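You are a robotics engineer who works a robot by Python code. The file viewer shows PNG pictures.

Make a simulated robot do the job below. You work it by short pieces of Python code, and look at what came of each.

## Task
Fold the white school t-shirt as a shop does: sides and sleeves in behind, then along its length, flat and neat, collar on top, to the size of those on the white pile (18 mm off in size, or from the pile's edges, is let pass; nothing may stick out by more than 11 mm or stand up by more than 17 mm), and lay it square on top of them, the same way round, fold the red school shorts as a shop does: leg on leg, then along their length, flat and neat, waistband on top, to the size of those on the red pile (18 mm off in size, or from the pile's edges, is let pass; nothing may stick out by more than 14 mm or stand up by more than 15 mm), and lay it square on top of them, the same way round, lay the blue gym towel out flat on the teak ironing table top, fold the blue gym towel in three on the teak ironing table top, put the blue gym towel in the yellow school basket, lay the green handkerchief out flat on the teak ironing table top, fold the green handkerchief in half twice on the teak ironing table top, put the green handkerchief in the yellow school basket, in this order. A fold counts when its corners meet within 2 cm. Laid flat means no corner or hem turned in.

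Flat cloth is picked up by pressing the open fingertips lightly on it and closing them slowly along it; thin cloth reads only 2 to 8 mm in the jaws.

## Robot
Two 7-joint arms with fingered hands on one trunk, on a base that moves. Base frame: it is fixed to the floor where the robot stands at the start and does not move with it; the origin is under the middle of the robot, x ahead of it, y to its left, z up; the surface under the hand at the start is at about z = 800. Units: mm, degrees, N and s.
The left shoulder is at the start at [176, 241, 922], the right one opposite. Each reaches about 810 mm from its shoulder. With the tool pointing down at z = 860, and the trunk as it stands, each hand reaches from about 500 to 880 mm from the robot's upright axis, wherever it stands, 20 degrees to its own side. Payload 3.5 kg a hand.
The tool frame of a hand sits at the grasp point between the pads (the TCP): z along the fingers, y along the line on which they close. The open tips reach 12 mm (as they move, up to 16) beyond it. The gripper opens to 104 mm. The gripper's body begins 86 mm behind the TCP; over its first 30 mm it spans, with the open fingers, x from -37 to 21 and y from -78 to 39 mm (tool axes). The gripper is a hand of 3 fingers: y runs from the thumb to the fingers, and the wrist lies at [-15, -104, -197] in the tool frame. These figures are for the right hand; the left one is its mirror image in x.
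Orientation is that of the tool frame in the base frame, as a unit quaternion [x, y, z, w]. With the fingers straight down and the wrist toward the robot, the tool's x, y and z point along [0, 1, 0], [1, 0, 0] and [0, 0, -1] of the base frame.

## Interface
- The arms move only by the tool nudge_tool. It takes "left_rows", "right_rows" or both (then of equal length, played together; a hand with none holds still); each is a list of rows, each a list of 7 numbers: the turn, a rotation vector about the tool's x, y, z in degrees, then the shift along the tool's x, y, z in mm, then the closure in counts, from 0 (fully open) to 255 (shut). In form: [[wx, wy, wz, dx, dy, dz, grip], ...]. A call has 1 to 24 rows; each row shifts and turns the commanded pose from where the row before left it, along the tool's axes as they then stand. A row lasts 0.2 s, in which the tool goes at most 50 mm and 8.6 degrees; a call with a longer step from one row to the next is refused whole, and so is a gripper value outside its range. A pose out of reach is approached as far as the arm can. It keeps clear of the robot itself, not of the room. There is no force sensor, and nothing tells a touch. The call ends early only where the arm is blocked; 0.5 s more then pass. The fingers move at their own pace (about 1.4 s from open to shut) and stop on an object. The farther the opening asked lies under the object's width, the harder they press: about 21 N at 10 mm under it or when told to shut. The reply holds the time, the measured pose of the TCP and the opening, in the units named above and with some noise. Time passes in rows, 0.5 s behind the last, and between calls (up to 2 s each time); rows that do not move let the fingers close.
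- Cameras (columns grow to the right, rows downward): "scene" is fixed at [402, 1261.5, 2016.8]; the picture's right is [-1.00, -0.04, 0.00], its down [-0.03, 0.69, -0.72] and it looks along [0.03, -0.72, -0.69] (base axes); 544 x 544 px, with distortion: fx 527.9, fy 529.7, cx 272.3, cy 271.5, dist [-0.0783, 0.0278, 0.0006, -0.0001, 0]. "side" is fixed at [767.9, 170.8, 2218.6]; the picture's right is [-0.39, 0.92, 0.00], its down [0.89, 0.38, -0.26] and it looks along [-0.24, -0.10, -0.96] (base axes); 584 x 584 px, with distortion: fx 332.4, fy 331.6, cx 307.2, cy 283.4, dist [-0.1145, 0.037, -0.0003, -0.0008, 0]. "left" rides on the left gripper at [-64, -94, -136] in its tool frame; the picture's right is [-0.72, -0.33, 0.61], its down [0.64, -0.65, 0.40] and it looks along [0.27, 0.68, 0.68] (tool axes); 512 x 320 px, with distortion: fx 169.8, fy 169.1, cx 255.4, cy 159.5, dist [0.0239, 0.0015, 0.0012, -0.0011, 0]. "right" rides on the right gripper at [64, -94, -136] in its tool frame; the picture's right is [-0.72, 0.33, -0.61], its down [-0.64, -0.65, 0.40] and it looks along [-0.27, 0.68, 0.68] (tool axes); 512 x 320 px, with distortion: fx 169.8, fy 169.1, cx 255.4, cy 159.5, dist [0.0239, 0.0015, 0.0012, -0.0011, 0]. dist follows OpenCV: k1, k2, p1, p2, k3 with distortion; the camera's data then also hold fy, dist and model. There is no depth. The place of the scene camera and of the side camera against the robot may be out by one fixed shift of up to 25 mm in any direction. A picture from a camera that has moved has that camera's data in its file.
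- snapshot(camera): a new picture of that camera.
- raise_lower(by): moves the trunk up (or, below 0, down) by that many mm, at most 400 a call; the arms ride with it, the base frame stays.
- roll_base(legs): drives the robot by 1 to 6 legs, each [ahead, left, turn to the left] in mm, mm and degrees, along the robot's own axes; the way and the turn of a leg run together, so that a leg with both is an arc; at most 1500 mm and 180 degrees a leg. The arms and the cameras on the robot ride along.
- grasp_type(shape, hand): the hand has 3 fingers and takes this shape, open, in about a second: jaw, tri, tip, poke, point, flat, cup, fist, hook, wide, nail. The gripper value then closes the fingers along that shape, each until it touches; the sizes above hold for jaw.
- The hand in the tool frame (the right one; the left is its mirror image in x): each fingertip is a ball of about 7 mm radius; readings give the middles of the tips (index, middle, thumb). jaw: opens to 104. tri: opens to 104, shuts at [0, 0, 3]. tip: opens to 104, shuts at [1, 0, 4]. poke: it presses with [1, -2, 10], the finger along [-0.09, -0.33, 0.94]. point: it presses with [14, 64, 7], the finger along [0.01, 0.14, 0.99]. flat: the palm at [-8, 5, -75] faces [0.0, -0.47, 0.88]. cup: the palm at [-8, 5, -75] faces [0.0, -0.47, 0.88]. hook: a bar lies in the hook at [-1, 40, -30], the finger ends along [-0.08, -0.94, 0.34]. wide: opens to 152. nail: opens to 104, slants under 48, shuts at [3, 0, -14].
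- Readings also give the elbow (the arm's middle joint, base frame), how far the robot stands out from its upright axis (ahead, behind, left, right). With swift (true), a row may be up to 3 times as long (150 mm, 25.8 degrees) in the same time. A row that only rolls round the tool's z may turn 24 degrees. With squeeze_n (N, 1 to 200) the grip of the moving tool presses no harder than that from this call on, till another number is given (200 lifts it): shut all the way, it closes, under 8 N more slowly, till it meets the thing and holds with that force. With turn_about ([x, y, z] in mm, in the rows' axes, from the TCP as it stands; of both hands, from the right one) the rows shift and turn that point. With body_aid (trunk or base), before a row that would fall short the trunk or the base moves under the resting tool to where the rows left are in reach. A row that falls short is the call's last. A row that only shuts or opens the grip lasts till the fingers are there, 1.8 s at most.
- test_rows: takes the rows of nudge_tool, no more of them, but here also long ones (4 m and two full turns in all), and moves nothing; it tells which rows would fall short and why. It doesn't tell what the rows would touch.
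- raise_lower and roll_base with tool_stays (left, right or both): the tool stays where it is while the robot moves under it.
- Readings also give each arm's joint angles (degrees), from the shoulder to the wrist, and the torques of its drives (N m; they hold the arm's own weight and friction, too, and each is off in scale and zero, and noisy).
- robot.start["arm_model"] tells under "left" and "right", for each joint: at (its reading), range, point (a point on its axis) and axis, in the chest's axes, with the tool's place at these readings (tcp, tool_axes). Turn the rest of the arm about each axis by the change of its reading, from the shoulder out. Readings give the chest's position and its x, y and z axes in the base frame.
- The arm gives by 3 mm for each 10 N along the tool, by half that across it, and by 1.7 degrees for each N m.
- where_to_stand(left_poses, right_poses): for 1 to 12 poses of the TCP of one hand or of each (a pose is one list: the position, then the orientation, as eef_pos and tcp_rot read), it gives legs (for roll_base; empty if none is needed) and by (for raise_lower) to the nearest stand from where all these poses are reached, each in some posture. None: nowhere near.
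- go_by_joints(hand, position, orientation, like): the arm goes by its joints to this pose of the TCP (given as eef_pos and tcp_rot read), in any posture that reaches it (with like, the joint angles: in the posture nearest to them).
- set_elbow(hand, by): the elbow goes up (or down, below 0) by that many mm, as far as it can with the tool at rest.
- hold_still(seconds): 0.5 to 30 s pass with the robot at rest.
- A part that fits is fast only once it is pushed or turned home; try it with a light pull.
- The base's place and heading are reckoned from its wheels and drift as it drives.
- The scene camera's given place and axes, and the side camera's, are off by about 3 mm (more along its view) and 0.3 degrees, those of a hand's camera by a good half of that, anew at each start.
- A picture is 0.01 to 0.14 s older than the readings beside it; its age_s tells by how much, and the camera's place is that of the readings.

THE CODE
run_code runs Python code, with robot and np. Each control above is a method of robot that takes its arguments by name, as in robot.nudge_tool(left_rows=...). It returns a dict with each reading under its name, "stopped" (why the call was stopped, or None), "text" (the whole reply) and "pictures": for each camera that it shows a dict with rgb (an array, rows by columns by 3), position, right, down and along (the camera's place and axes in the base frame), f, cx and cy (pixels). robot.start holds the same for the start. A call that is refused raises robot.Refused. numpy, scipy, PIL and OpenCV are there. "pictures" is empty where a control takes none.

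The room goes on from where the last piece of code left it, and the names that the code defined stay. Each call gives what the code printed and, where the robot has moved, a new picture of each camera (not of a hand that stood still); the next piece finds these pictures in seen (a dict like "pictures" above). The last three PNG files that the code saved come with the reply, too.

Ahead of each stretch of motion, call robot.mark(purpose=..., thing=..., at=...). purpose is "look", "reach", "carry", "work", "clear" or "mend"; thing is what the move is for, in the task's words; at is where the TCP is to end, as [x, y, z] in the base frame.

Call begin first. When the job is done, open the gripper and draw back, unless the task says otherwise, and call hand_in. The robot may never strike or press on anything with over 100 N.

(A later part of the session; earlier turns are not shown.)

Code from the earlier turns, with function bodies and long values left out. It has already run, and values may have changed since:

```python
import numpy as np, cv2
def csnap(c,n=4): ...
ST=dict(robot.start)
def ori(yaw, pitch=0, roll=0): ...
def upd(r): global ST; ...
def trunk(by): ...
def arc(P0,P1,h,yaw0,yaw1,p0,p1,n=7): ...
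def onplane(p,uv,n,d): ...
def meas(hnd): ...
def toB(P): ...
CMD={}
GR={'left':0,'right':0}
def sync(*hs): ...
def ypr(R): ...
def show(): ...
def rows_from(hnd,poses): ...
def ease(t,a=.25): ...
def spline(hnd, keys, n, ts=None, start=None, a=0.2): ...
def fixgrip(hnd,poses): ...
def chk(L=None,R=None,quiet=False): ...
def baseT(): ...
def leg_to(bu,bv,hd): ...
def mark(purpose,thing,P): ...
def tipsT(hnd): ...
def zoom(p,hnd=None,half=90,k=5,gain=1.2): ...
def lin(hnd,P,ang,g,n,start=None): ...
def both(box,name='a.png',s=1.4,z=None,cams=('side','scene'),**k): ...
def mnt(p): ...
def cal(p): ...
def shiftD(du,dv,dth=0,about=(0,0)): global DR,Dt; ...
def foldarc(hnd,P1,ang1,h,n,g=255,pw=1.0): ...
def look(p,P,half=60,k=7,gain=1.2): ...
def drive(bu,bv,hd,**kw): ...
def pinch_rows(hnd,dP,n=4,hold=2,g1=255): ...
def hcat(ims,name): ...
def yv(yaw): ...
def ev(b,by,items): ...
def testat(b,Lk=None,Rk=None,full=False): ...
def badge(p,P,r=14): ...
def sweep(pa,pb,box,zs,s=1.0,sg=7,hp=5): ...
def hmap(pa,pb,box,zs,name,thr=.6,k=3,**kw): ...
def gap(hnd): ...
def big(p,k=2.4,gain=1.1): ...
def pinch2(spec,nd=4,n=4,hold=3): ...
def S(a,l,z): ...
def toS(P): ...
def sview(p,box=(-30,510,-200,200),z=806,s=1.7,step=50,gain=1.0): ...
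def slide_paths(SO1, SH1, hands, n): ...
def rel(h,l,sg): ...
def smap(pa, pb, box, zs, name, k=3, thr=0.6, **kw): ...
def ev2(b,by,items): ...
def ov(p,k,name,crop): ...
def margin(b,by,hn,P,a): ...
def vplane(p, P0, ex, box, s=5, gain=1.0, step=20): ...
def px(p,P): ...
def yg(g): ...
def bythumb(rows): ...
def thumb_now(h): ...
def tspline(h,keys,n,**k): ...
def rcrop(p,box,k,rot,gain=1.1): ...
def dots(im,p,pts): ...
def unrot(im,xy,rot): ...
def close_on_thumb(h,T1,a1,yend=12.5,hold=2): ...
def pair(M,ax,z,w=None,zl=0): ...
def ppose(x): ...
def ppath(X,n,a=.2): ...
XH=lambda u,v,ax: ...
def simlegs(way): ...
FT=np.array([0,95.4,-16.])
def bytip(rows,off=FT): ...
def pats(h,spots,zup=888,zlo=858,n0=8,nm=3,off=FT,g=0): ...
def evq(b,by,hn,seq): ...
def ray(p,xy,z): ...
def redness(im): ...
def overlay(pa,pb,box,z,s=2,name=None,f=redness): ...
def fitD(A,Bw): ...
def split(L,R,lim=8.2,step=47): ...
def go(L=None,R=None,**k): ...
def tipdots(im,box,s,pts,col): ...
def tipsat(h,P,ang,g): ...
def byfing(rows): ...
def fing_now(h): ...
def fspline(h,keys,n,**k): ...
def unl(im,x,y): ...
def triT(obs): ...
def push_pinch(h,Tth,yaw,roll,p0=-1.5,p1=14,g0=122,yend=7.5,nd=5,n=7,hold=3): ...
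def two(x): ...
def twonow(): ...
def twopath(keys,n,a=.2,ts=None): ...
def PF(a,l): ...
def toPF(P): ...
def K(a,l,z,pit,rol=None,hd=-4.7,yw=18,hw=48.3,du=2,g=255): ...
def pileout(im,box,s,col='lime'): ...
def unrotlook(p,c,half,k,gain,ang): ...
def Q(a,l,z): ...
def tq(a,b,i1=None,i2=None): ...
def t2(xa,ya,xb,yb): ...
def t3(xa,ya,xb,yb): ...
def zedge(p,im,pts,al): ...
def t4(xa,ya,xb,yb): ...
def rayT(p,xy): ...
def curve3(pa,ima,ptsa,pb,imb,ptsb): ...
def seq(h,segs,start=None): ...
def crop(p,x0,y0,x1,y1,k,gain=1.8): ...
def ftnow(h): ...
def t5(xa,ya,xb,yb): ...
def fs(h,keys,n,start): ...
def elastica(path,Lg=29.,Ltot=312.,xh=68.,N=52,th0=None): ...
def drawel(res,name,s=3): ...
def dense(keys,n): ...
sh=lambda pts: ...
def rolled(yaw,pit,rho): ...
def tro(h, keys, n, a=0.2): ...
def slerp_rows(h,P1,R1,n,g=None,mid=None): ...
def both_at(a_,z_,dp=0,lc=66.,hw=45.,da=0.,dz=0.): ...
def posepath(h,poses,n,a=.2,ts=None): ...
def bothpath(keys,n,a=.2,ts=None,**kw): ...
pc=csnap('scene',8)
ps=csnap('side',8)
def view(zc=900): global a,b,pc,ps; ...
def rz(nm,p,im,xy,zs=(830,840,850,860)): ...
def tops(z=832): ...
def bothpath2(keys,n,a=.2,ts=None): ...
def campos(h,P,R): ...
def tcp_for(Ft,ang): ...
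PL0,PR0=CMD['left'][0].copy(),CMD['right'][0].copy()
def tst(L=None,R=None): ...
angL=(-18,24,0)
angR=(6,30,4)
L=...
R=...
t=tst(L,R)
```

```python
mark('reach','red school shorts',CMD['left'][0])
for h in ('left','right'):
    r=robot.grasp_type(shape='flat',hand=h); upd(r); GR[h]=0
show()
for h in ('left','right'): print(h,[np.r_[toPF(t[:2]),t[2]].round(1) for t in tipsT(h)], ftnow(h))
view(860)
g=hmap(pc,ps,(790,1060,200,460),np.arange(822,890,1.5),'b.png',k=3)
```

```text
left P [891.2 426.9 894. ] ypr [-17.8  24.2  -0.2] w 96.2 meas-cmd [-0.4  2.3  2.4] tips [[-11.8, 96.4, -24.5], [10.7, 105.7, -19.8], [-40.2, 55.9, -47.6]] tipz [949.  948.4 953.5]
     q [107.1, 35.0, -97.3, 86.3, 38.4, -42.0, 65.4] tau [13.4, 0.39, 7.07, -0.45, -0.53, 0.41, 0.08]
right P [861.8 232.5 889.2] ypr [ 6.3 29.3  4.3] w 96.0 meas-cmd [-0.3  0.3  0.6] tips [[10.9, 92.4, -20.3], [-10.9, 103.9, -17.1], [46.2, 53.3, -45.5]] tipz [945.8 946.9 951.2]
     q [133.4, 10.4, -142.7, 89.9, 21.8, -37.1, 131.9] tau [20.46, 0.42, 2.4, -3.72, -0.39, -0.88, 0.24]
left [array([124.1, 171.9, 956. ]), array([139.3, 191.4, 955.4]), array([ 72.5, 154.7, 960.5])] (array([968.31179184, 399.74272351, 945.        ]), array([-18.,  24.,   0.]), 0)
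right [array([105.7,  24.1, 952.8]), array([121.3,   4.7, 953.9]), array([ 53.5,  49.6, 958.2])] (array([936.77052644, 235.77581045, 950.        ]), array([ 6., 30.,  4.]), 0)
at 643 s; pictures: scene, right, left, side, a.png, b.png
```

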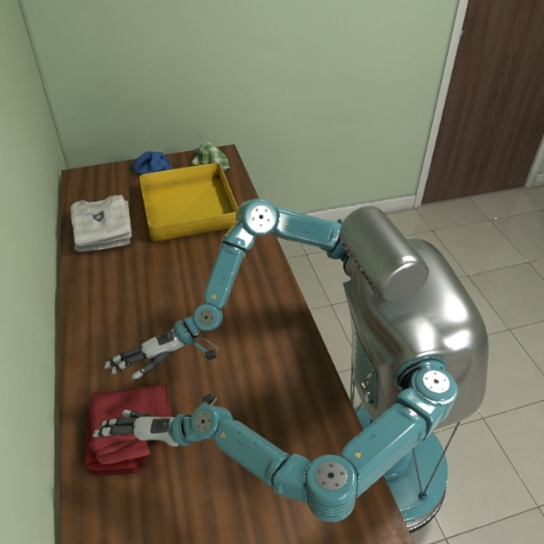

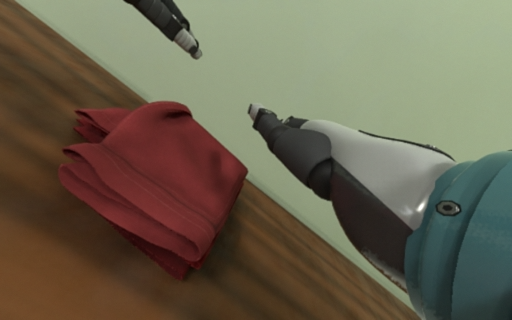

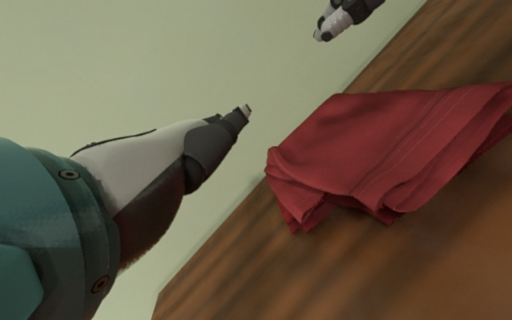

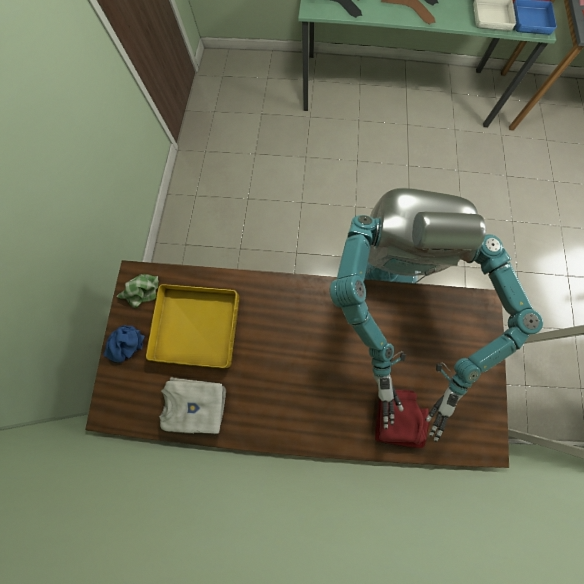

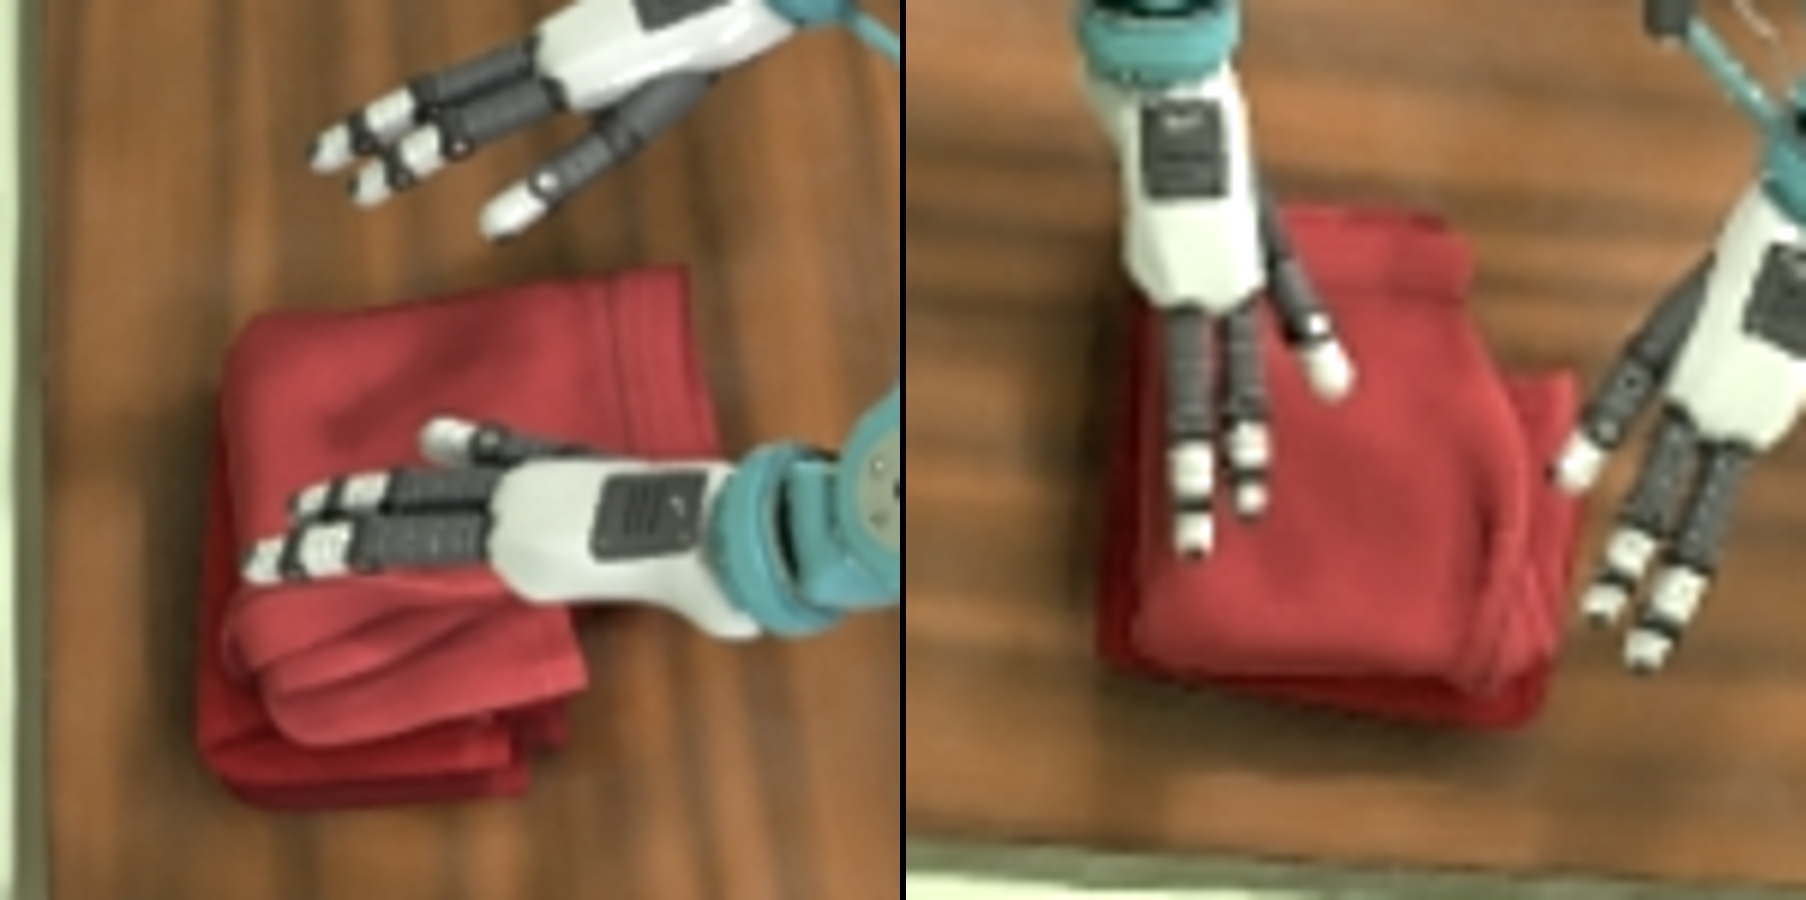

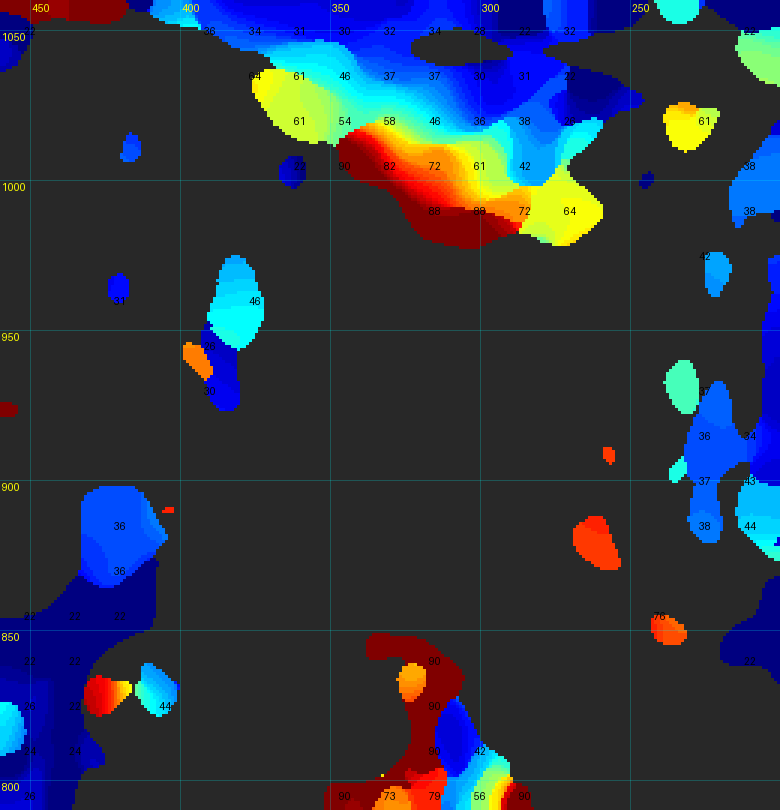

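```python
aL=(-30,15,0); aR=(6,16,0)
def fseq(h,segs):
    return bytip(seq(h,segs,start=ftnow(h)))
L=fseq('left',[([(Q(140,192,880),aL,0),(Q(143,188,848),aL,0)],7),([(Q(144,187,832),aL,0)],3),([(Q(160,190,832),aL,0)],5)])
R=fseq('right',[([(Q(118,30,885),aR,0),(Q(122,30,858),aR,0)],7),([(Q(123,30,841),aR,0)],3),([(Q(132,23,841),aR,0)],5)])
t=tst(L,R); print(t)
if 'every' in t:
    mark('work','red school shorts',L[-1][0])
    go(L,R); show(); print(ST['left_elbow'],ST['right_elbow'])
    for h in ('left','right'): print(h,[np.r_[toPF(t[:2]),t[2]].round(1) for t in tipsT(h)])
    view(860); tops(838)
    pl=csnap('left',3); pr=csnap('right',3); hcat([big(pl,1.9,1.7),big(pr,1.9,1.7)],'c.png')
```

```text
every row is in reach
left P [922.6 453.5 793.9] ypr [-29.4  15.2  -0.1] w 96.2 meas-cmd [-0.2  2.2  2. ] tips [[-12.3, 98.0, -28.7], [10.7, 105.7, -19.8], [-40.2, 55.9, -47.6]] tipz [840.4 833.8 847.6]
     q [102.5, 29.0, -103.4, 60.9, 81.6, -23.7, 16.2] tau [15.01, 0.05, 5.84, -0.81, -0.04, 0.72, 0.06]
right P [870.3 234.  799. ] ypr [ 6.3 15.7  0.2] w 0.0 meas-cmd [-0.3  0.  -0.3] tips [[11.6, 95.7, -24.5], [-10.6, 106.3, -19.7], [41.1, 56.4, -47.3]] tipz [841.5 839.7 852.9]
     q [115.1, 13.5, -123.6, 74.4, 45.6, -37.4, 87.1] tau [20.93, -0.33, 3.22, -1.78, -0.35, -0.08, 0.25]
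[348.6, 807.9, 1023.3] [496.4, 174.3, 1080.0]
left [array([154. , 182.3, 847.4]), array([172.5, 199.1, 840.8]), array([100.9, 176.1, 854.6])]
right [array([127.6,  34.4, 848.5]), array([143.2,  14.9, 846.7]), array([ 78.8,  54.9, 859.9])]
at 648 s; pictures: scene, right, left, side, a.png, b.png, c.png
```

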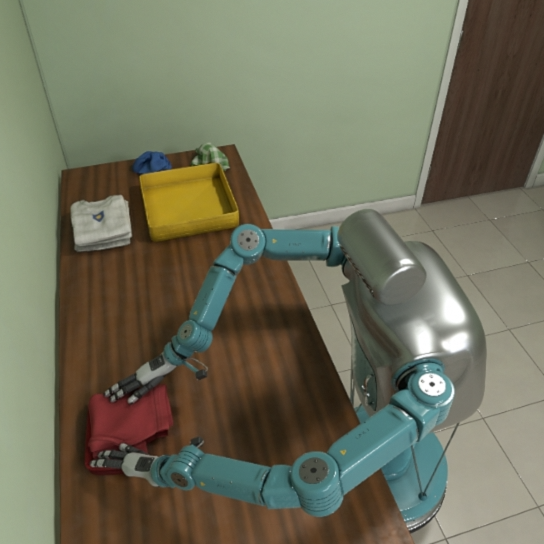

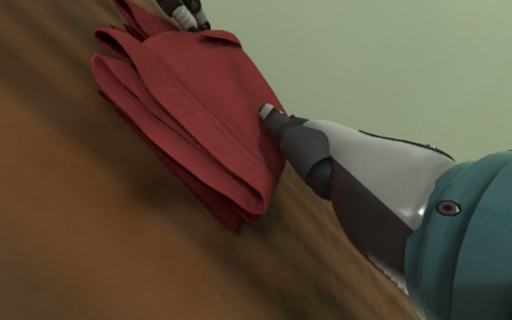

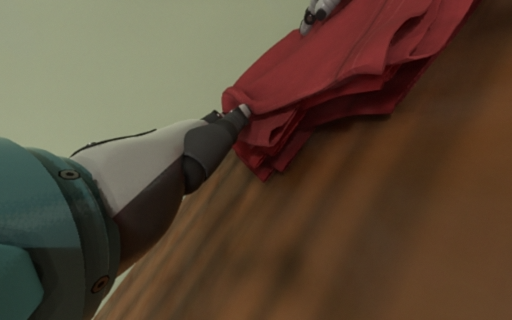

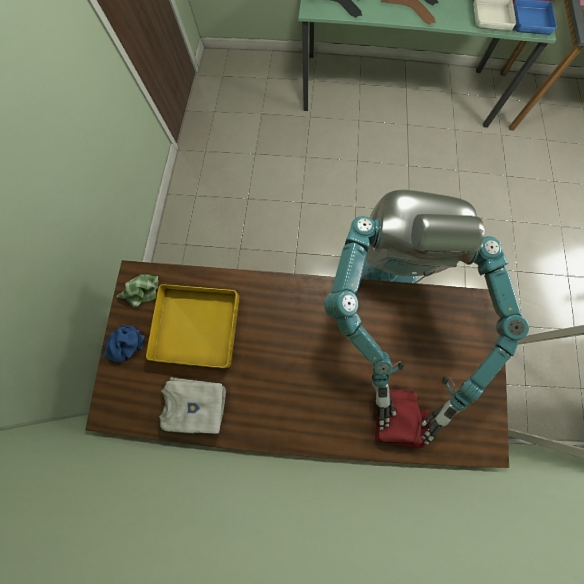

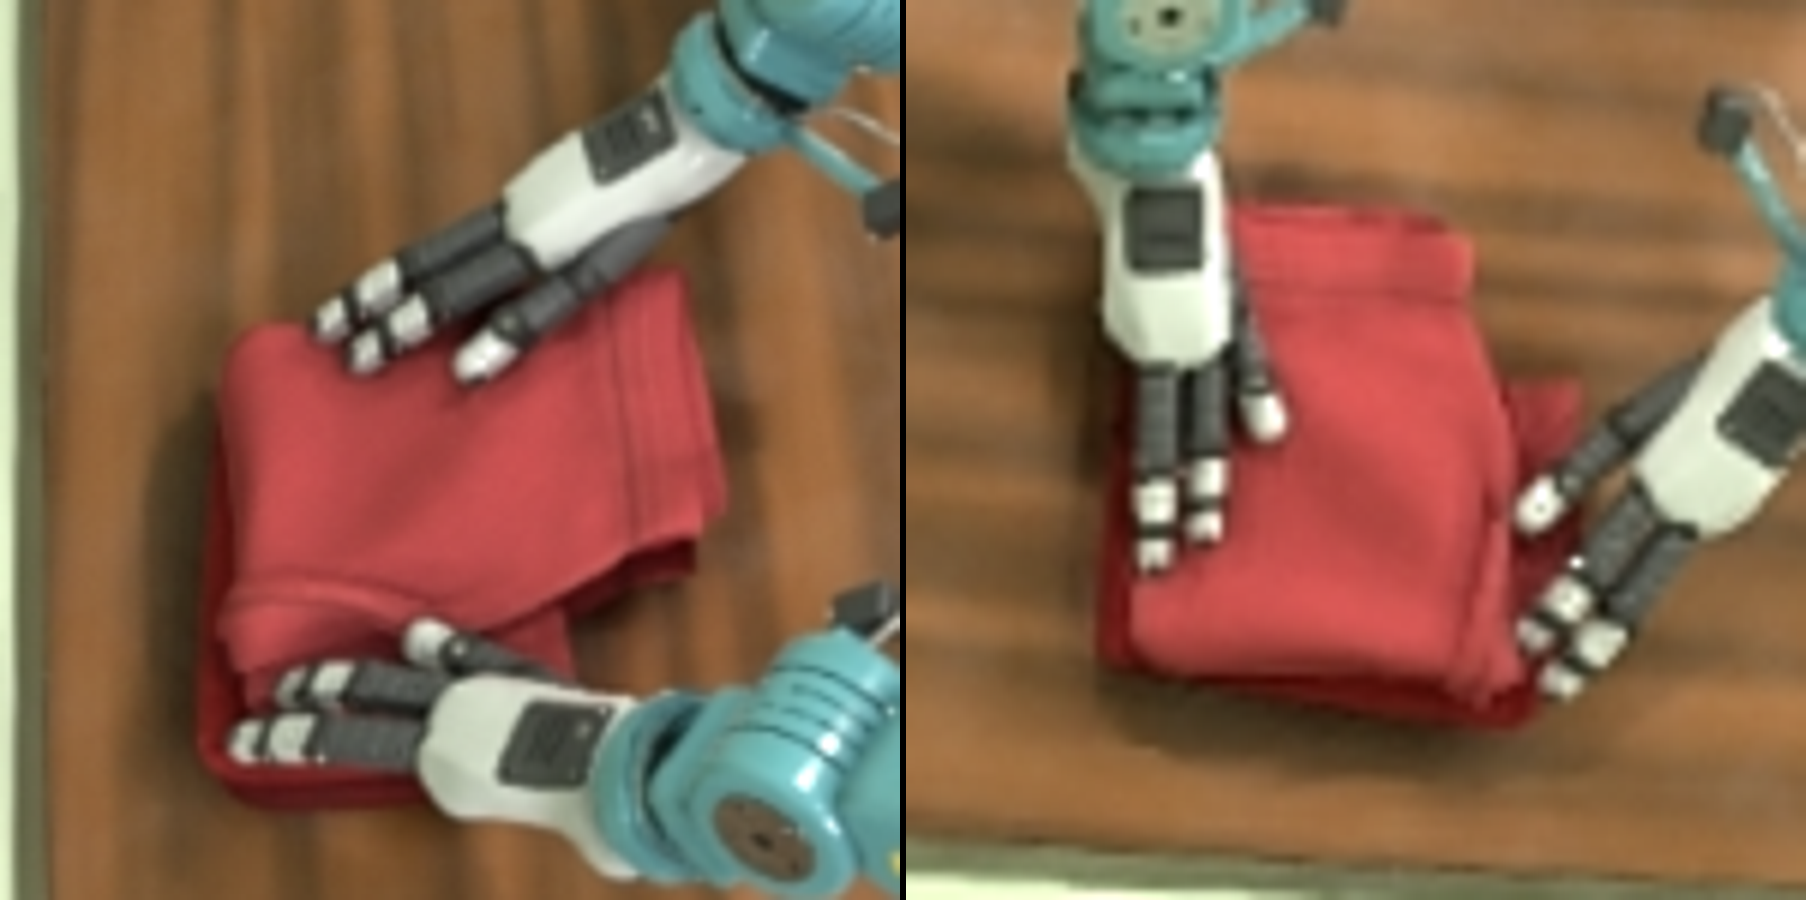

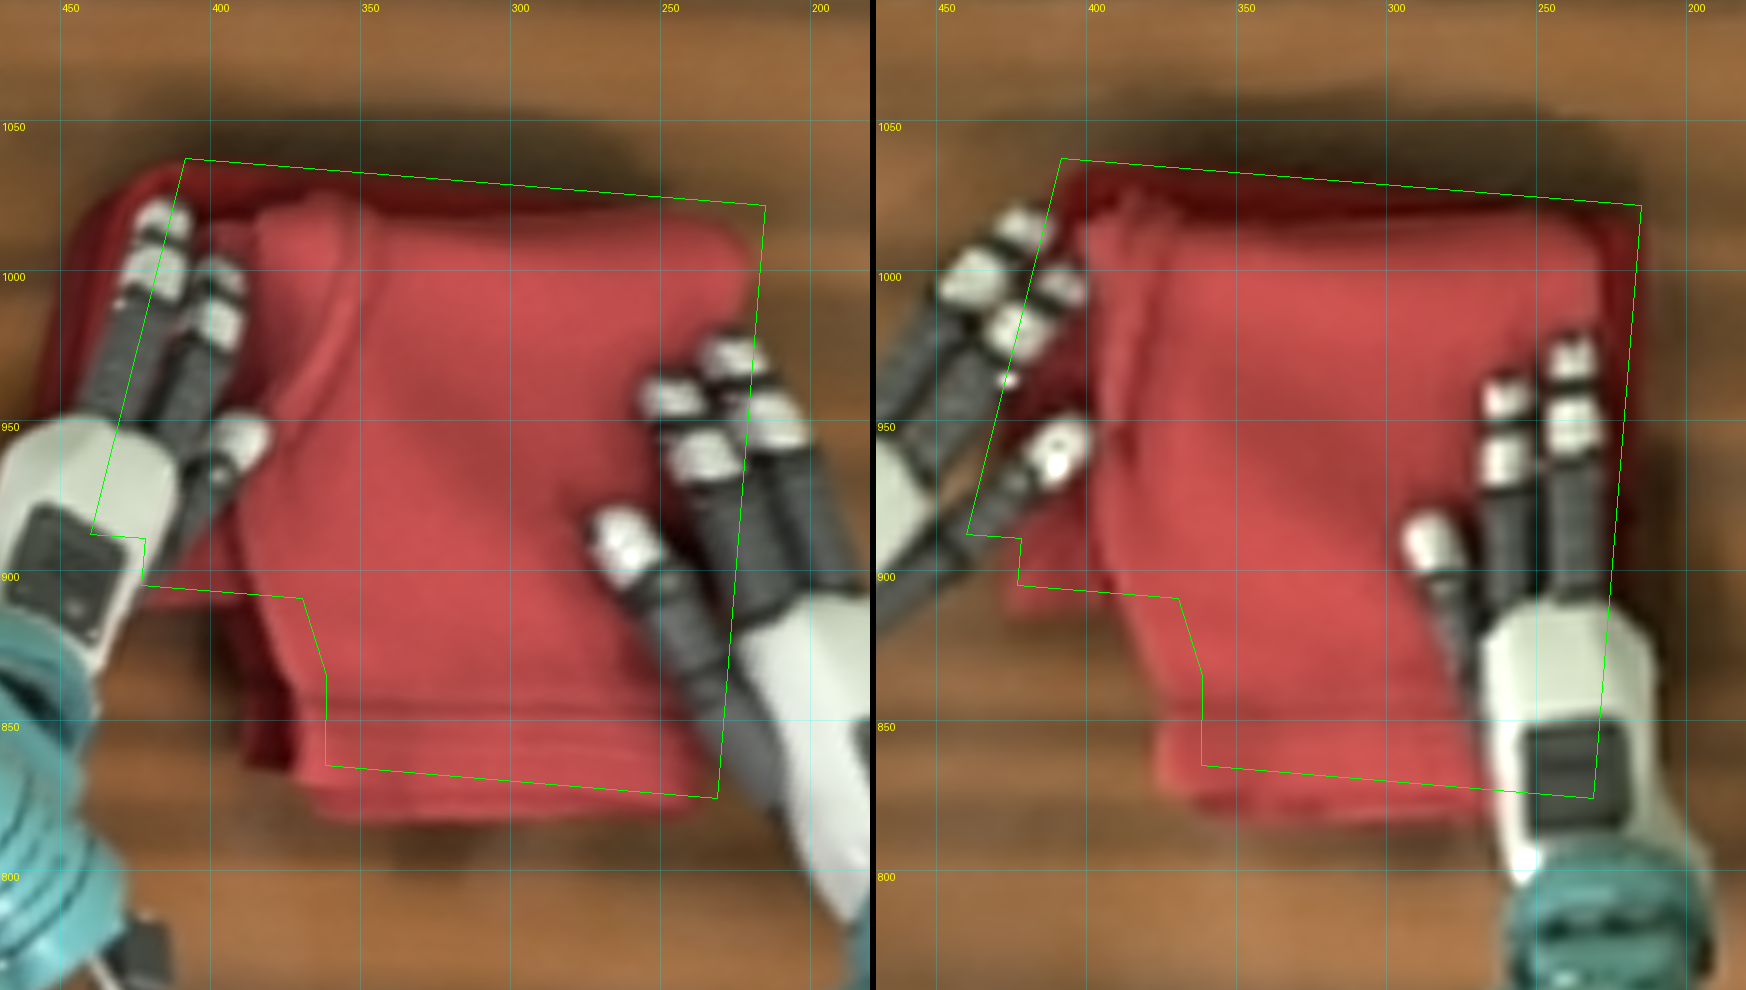

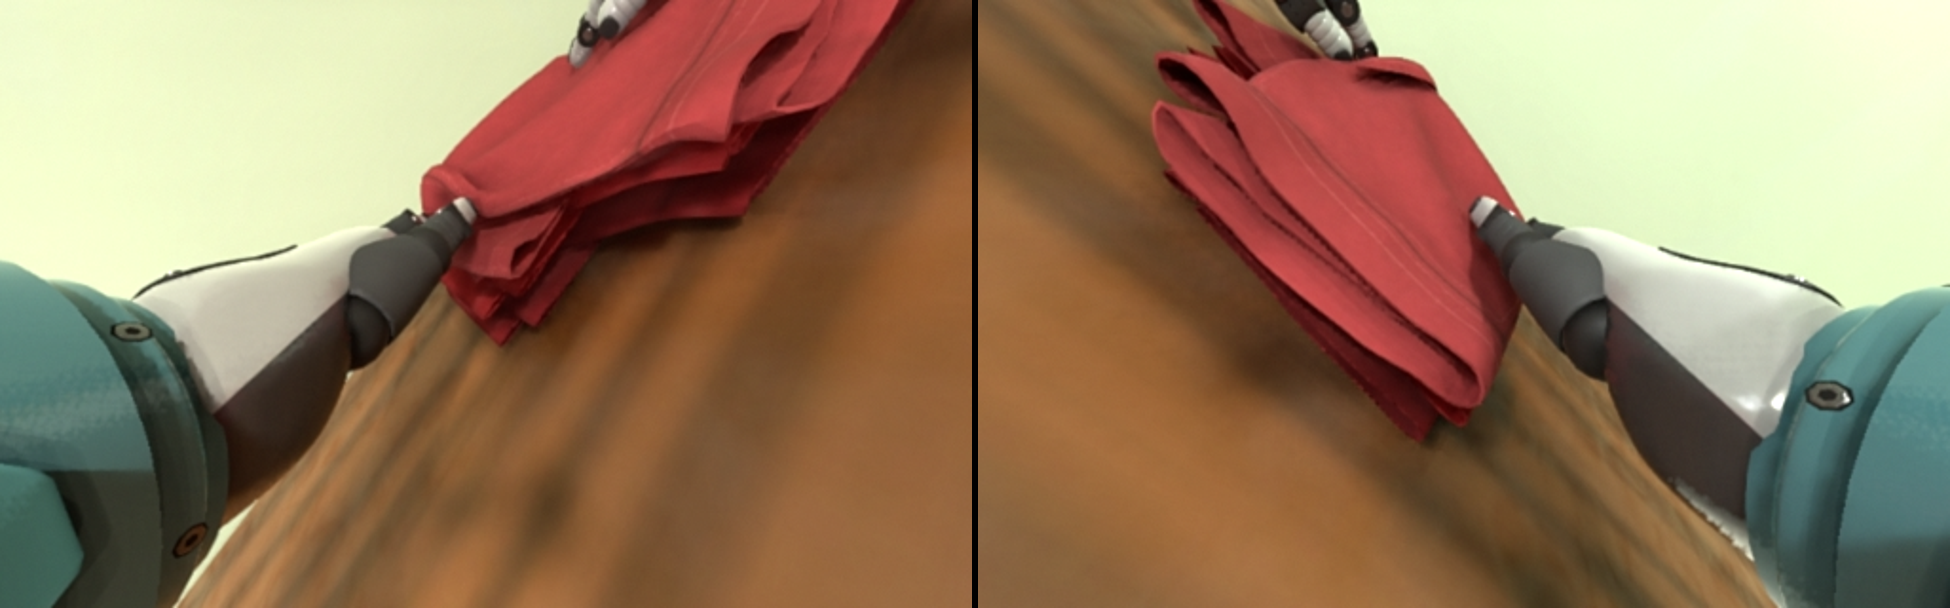

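```python
aL=(-30,12,0); aR=(6,13,0)
L=fseq('left',[([(Q(159,189,823),aL,0)],3),([(Q(171,190,823),aL,0)],5)])
R=fseq('right',[([(Q(132,23,831),aR,0)],3),([(Q(140,17,831),aR,0)],5)])
t=tst(L,R); print(t)
def rep():
    global pl,pr
    show(); print(ST['left_elbow'],ST['right_elbow'])
    for h in ('left','right'): print(h,[np.r_[toPF(t[:2]),t[2]].round(1) for t in tipsT(h)])
    view(860); tops(838)
    pl=csnap('left',3); pr=csnap('right',3); hcat([big(pl,1.9,1.7),big(pr,1.9,1.7)],'c.png')
if 'every' in t:
    mark('work','red school shorts',L[-1][0])
    go(L,R); rep()
```

```text
every row is in reach
left P [932.9 452.4 793. ] ypr [-29.6  12.8  -0.1] w 0.0 meas-cmd [0.9 1.1 5.5] tips [[-12.7, 96.4, -24.0], [10.9, 105.0, -19.3], [-40.2, 55.9, -47.6]] tipz [830.7 828.  844.8]
     q [101.1, 25.2, -99.9, 52.9, 89.8, -28.0, 5.1] tau [13.24, 0.42, 3.96, -0.6, -0.17, 0.16, 0.16]
right P [874.9 229.  796.4] ypr [ 6.6 13.7 -0.1] w 95.9 meas-cmd [-1.1  1.9  2.5] tips [[11.5, 96.6, -24.8], [-10.1, 106.4, -19.2], [41.1, 56.4, -47.3]] tipz [836.4 833.3 848.7]
     q [113.0, 13.6, -120.4, 70.4, 51.0, -36.9, 78.2] tau [16.7, -0.07, 1.69, -1.98, 0.18, -0.48, 0.12]
[360.4, 790.7, 1019.2] [498.8, 175.2, 1069.7]
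left [array([165.5, 180.7, 837.7]), array([184. , 198.2, 835. ]), array([113.4, 174.7, 851.8])]
right [array([134.9,  30.7, 843.4]), array([149.8,  11.7, 840.3]), array([ 85.6,  51.1, 855.7])]
at 650 s; pictures: scene, right, left, side, a.png, b.png, c.png
```

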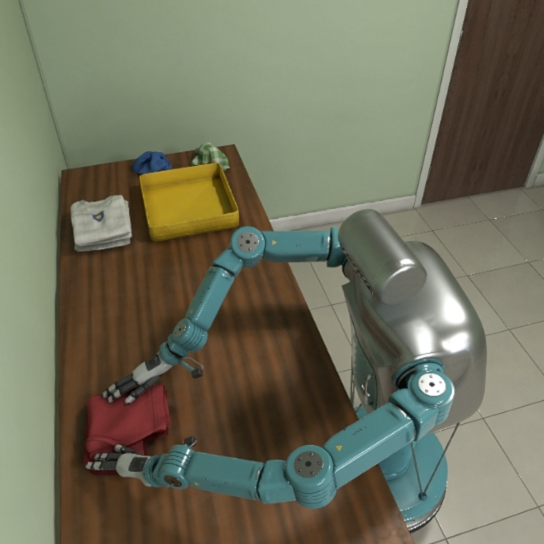

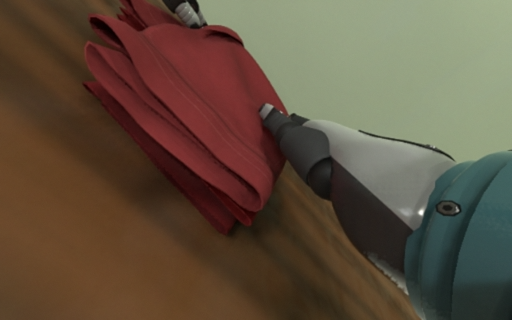

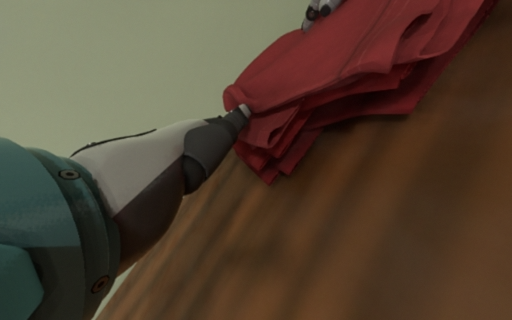

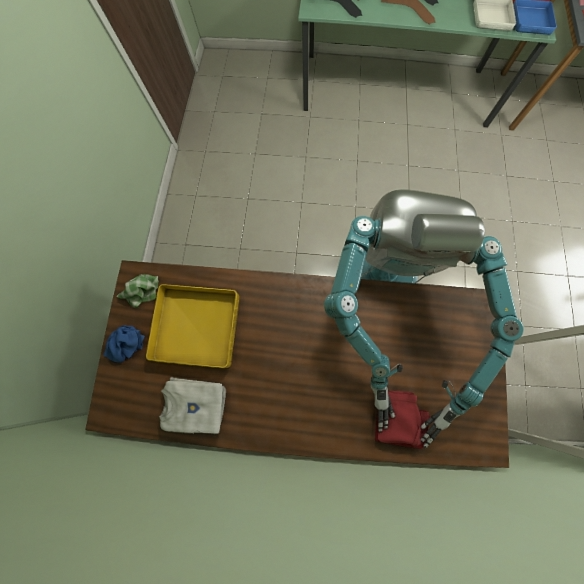

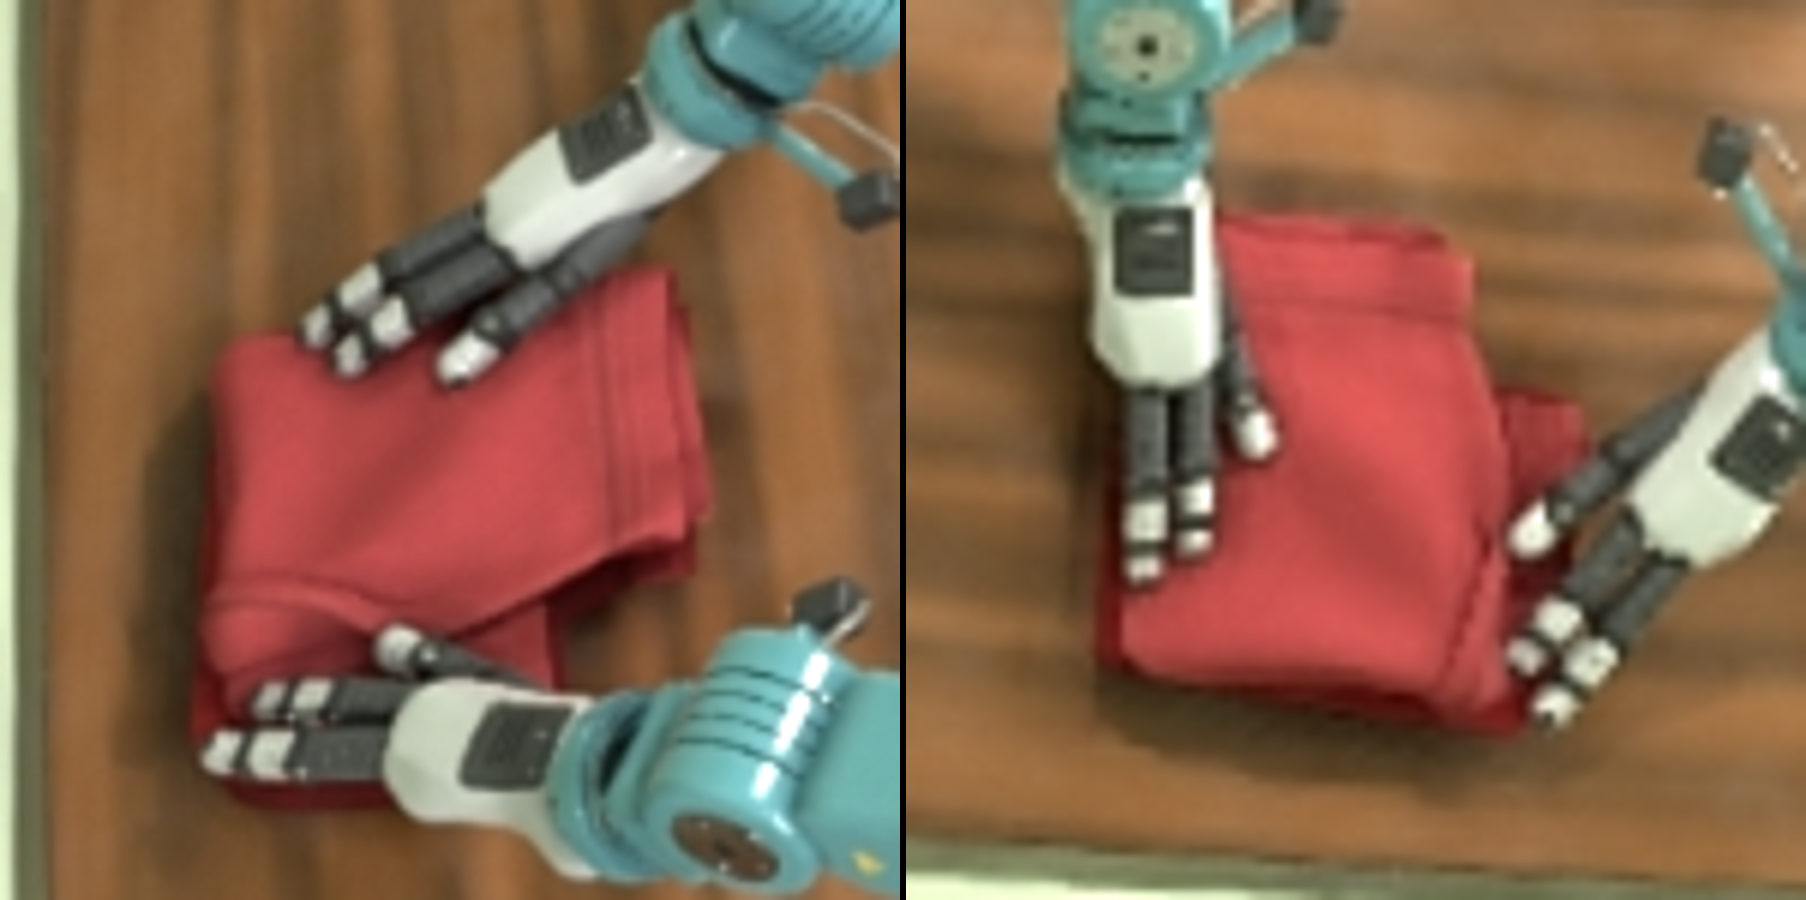

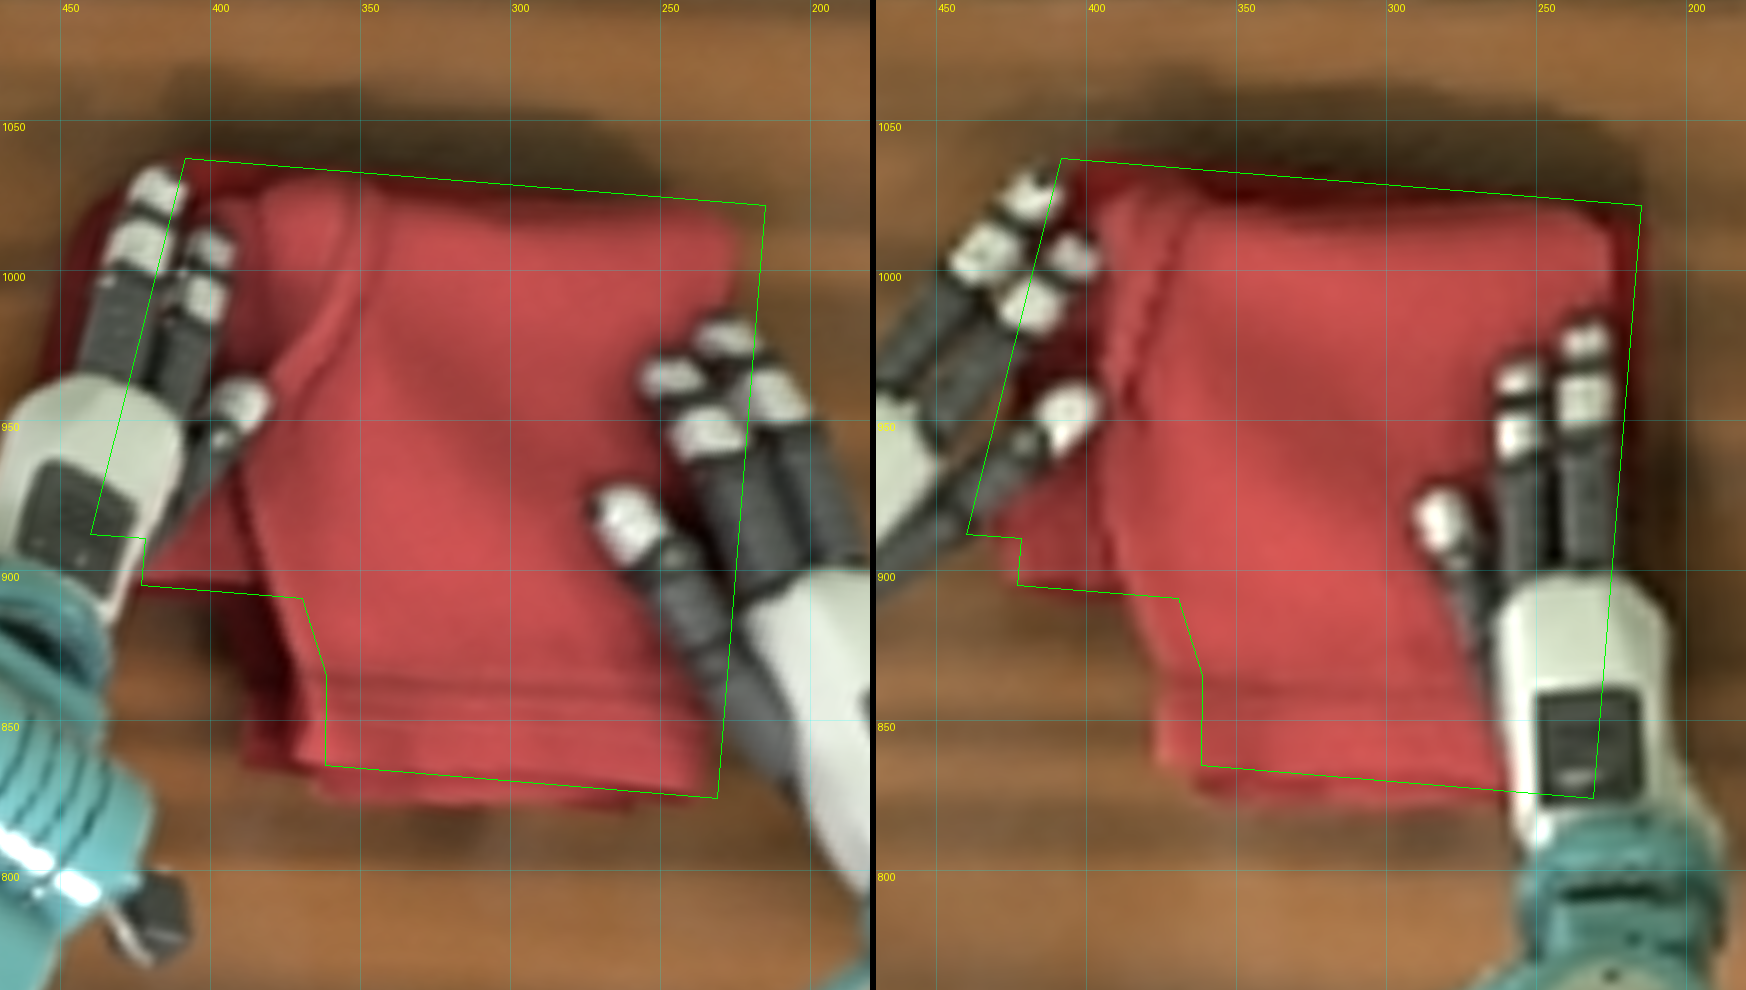

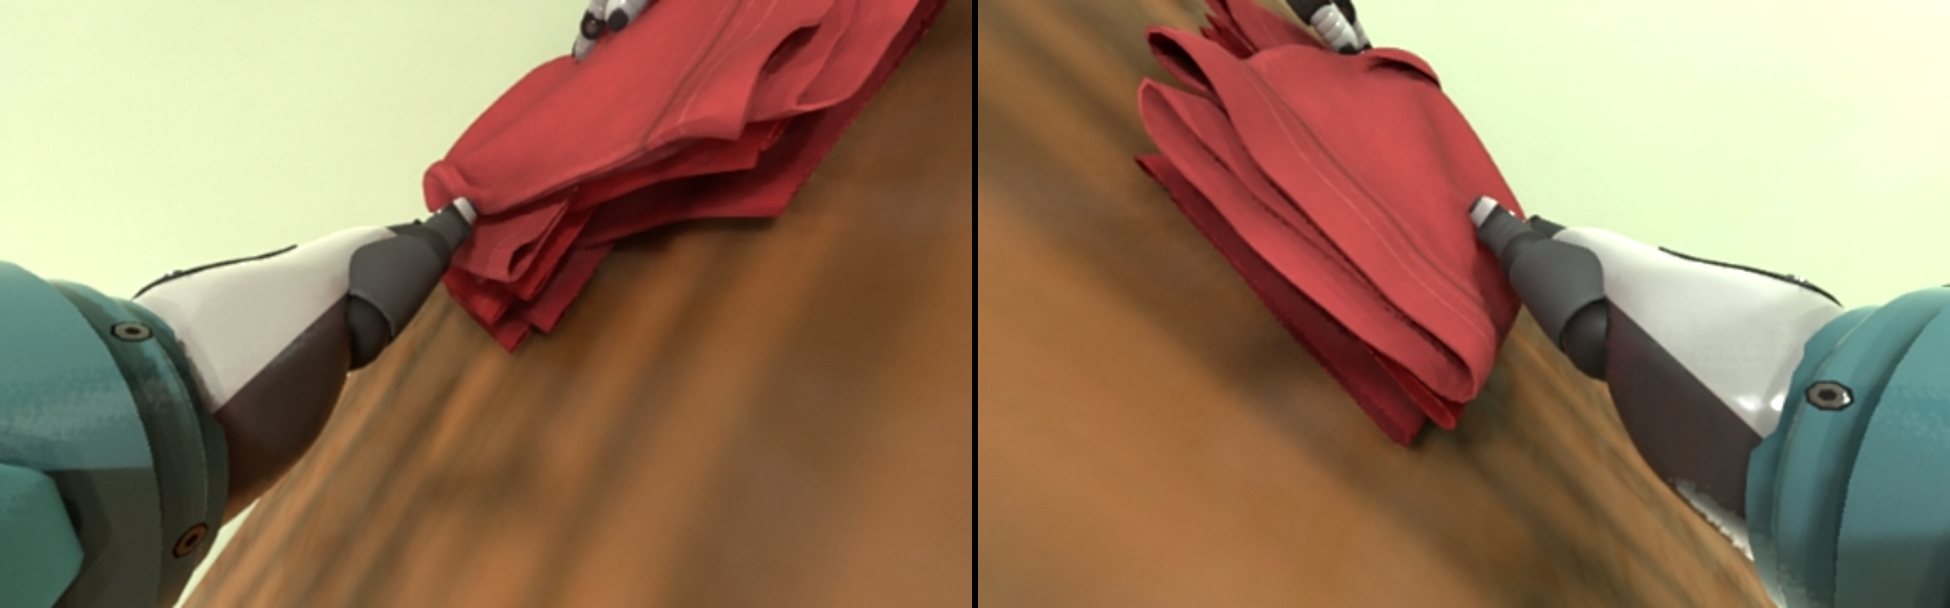

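```python
aL=(-22,21,0)
L=fseq('left',[([(Q(171,191,850),(-30,14,0),0),(Q(172,175,885),(-26,18,0),0),(Q(178,135,885),aL,0),(Q(178,122,858),aL,0)],9),([(Q(178,128,847),aL,0),(Q(178,155,842),aL,0),(Q(178,180,836),aL,0),(Q(178,196,833),aL,0)],9),([(Q(176,204,850),aL,0),(Q(165,235,890),aL,0)],4)])
R=fseq('right',[([(Q(140,17,834),aR,0)],2)]); R=R+[R[-1]]*(len(L)-len(R))
t=tst(L,R); print(t)
if 'every' in t:
    mark('work','red school shorts',L[-1][0])
    go(L,R); rep()
```

```text
every row is in reach
left P [931.5 483.9 842.5] ypr [-21.7  21.1  -0.1] w 0.0 meas-cmd [1.  1.  1.6] tips [[-10.8, 94.4, -21.0], [10.9, 105.0, -19.3], [-40.2, 55.9, -47.6]] tipz [889.1 891.3 900.1]
     q [109.7, 34.9, -108.9, 70.5, 59.5, -22.9, 46.0] tau [13.74, 0.0, 6.37, -1.41, -0.27, 0.63, 0.12]
right P [876.2 228.3 798.6] ypr [ 6.4 13.1  0.1] w 95.9 meas-cmd [0.1 1.2 1.7] tips [[11.5, 96.6, -24.8], [-10.8, 105.3, -18.6], [41.1, 56.4, -47.3]] tipz [837.7 833.6 850.5]
     q [113.4, 13.6, -120.3, 70.2, 52.7, -37.2, 77.0] tau [19.39, -0.32, 2.37, -1.44, -0.11, -0.15, 0.17]
[328.8, 834.8, 1055.2] [495.0, 172.4, 1071.5]
left [array([160.2, 227.1, 896.1]), array([176.6, 244.8, 898.3]), array([108.1, 212.4, 907.1])]
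right [array([136.9,  29.8, 844.7]), array([150.8,   9.8, 840.6]), array([ 87.7,  50.3, 857.5])]
at 655 s; pictures: scene, left, side, a.png, b.png, c.png
```

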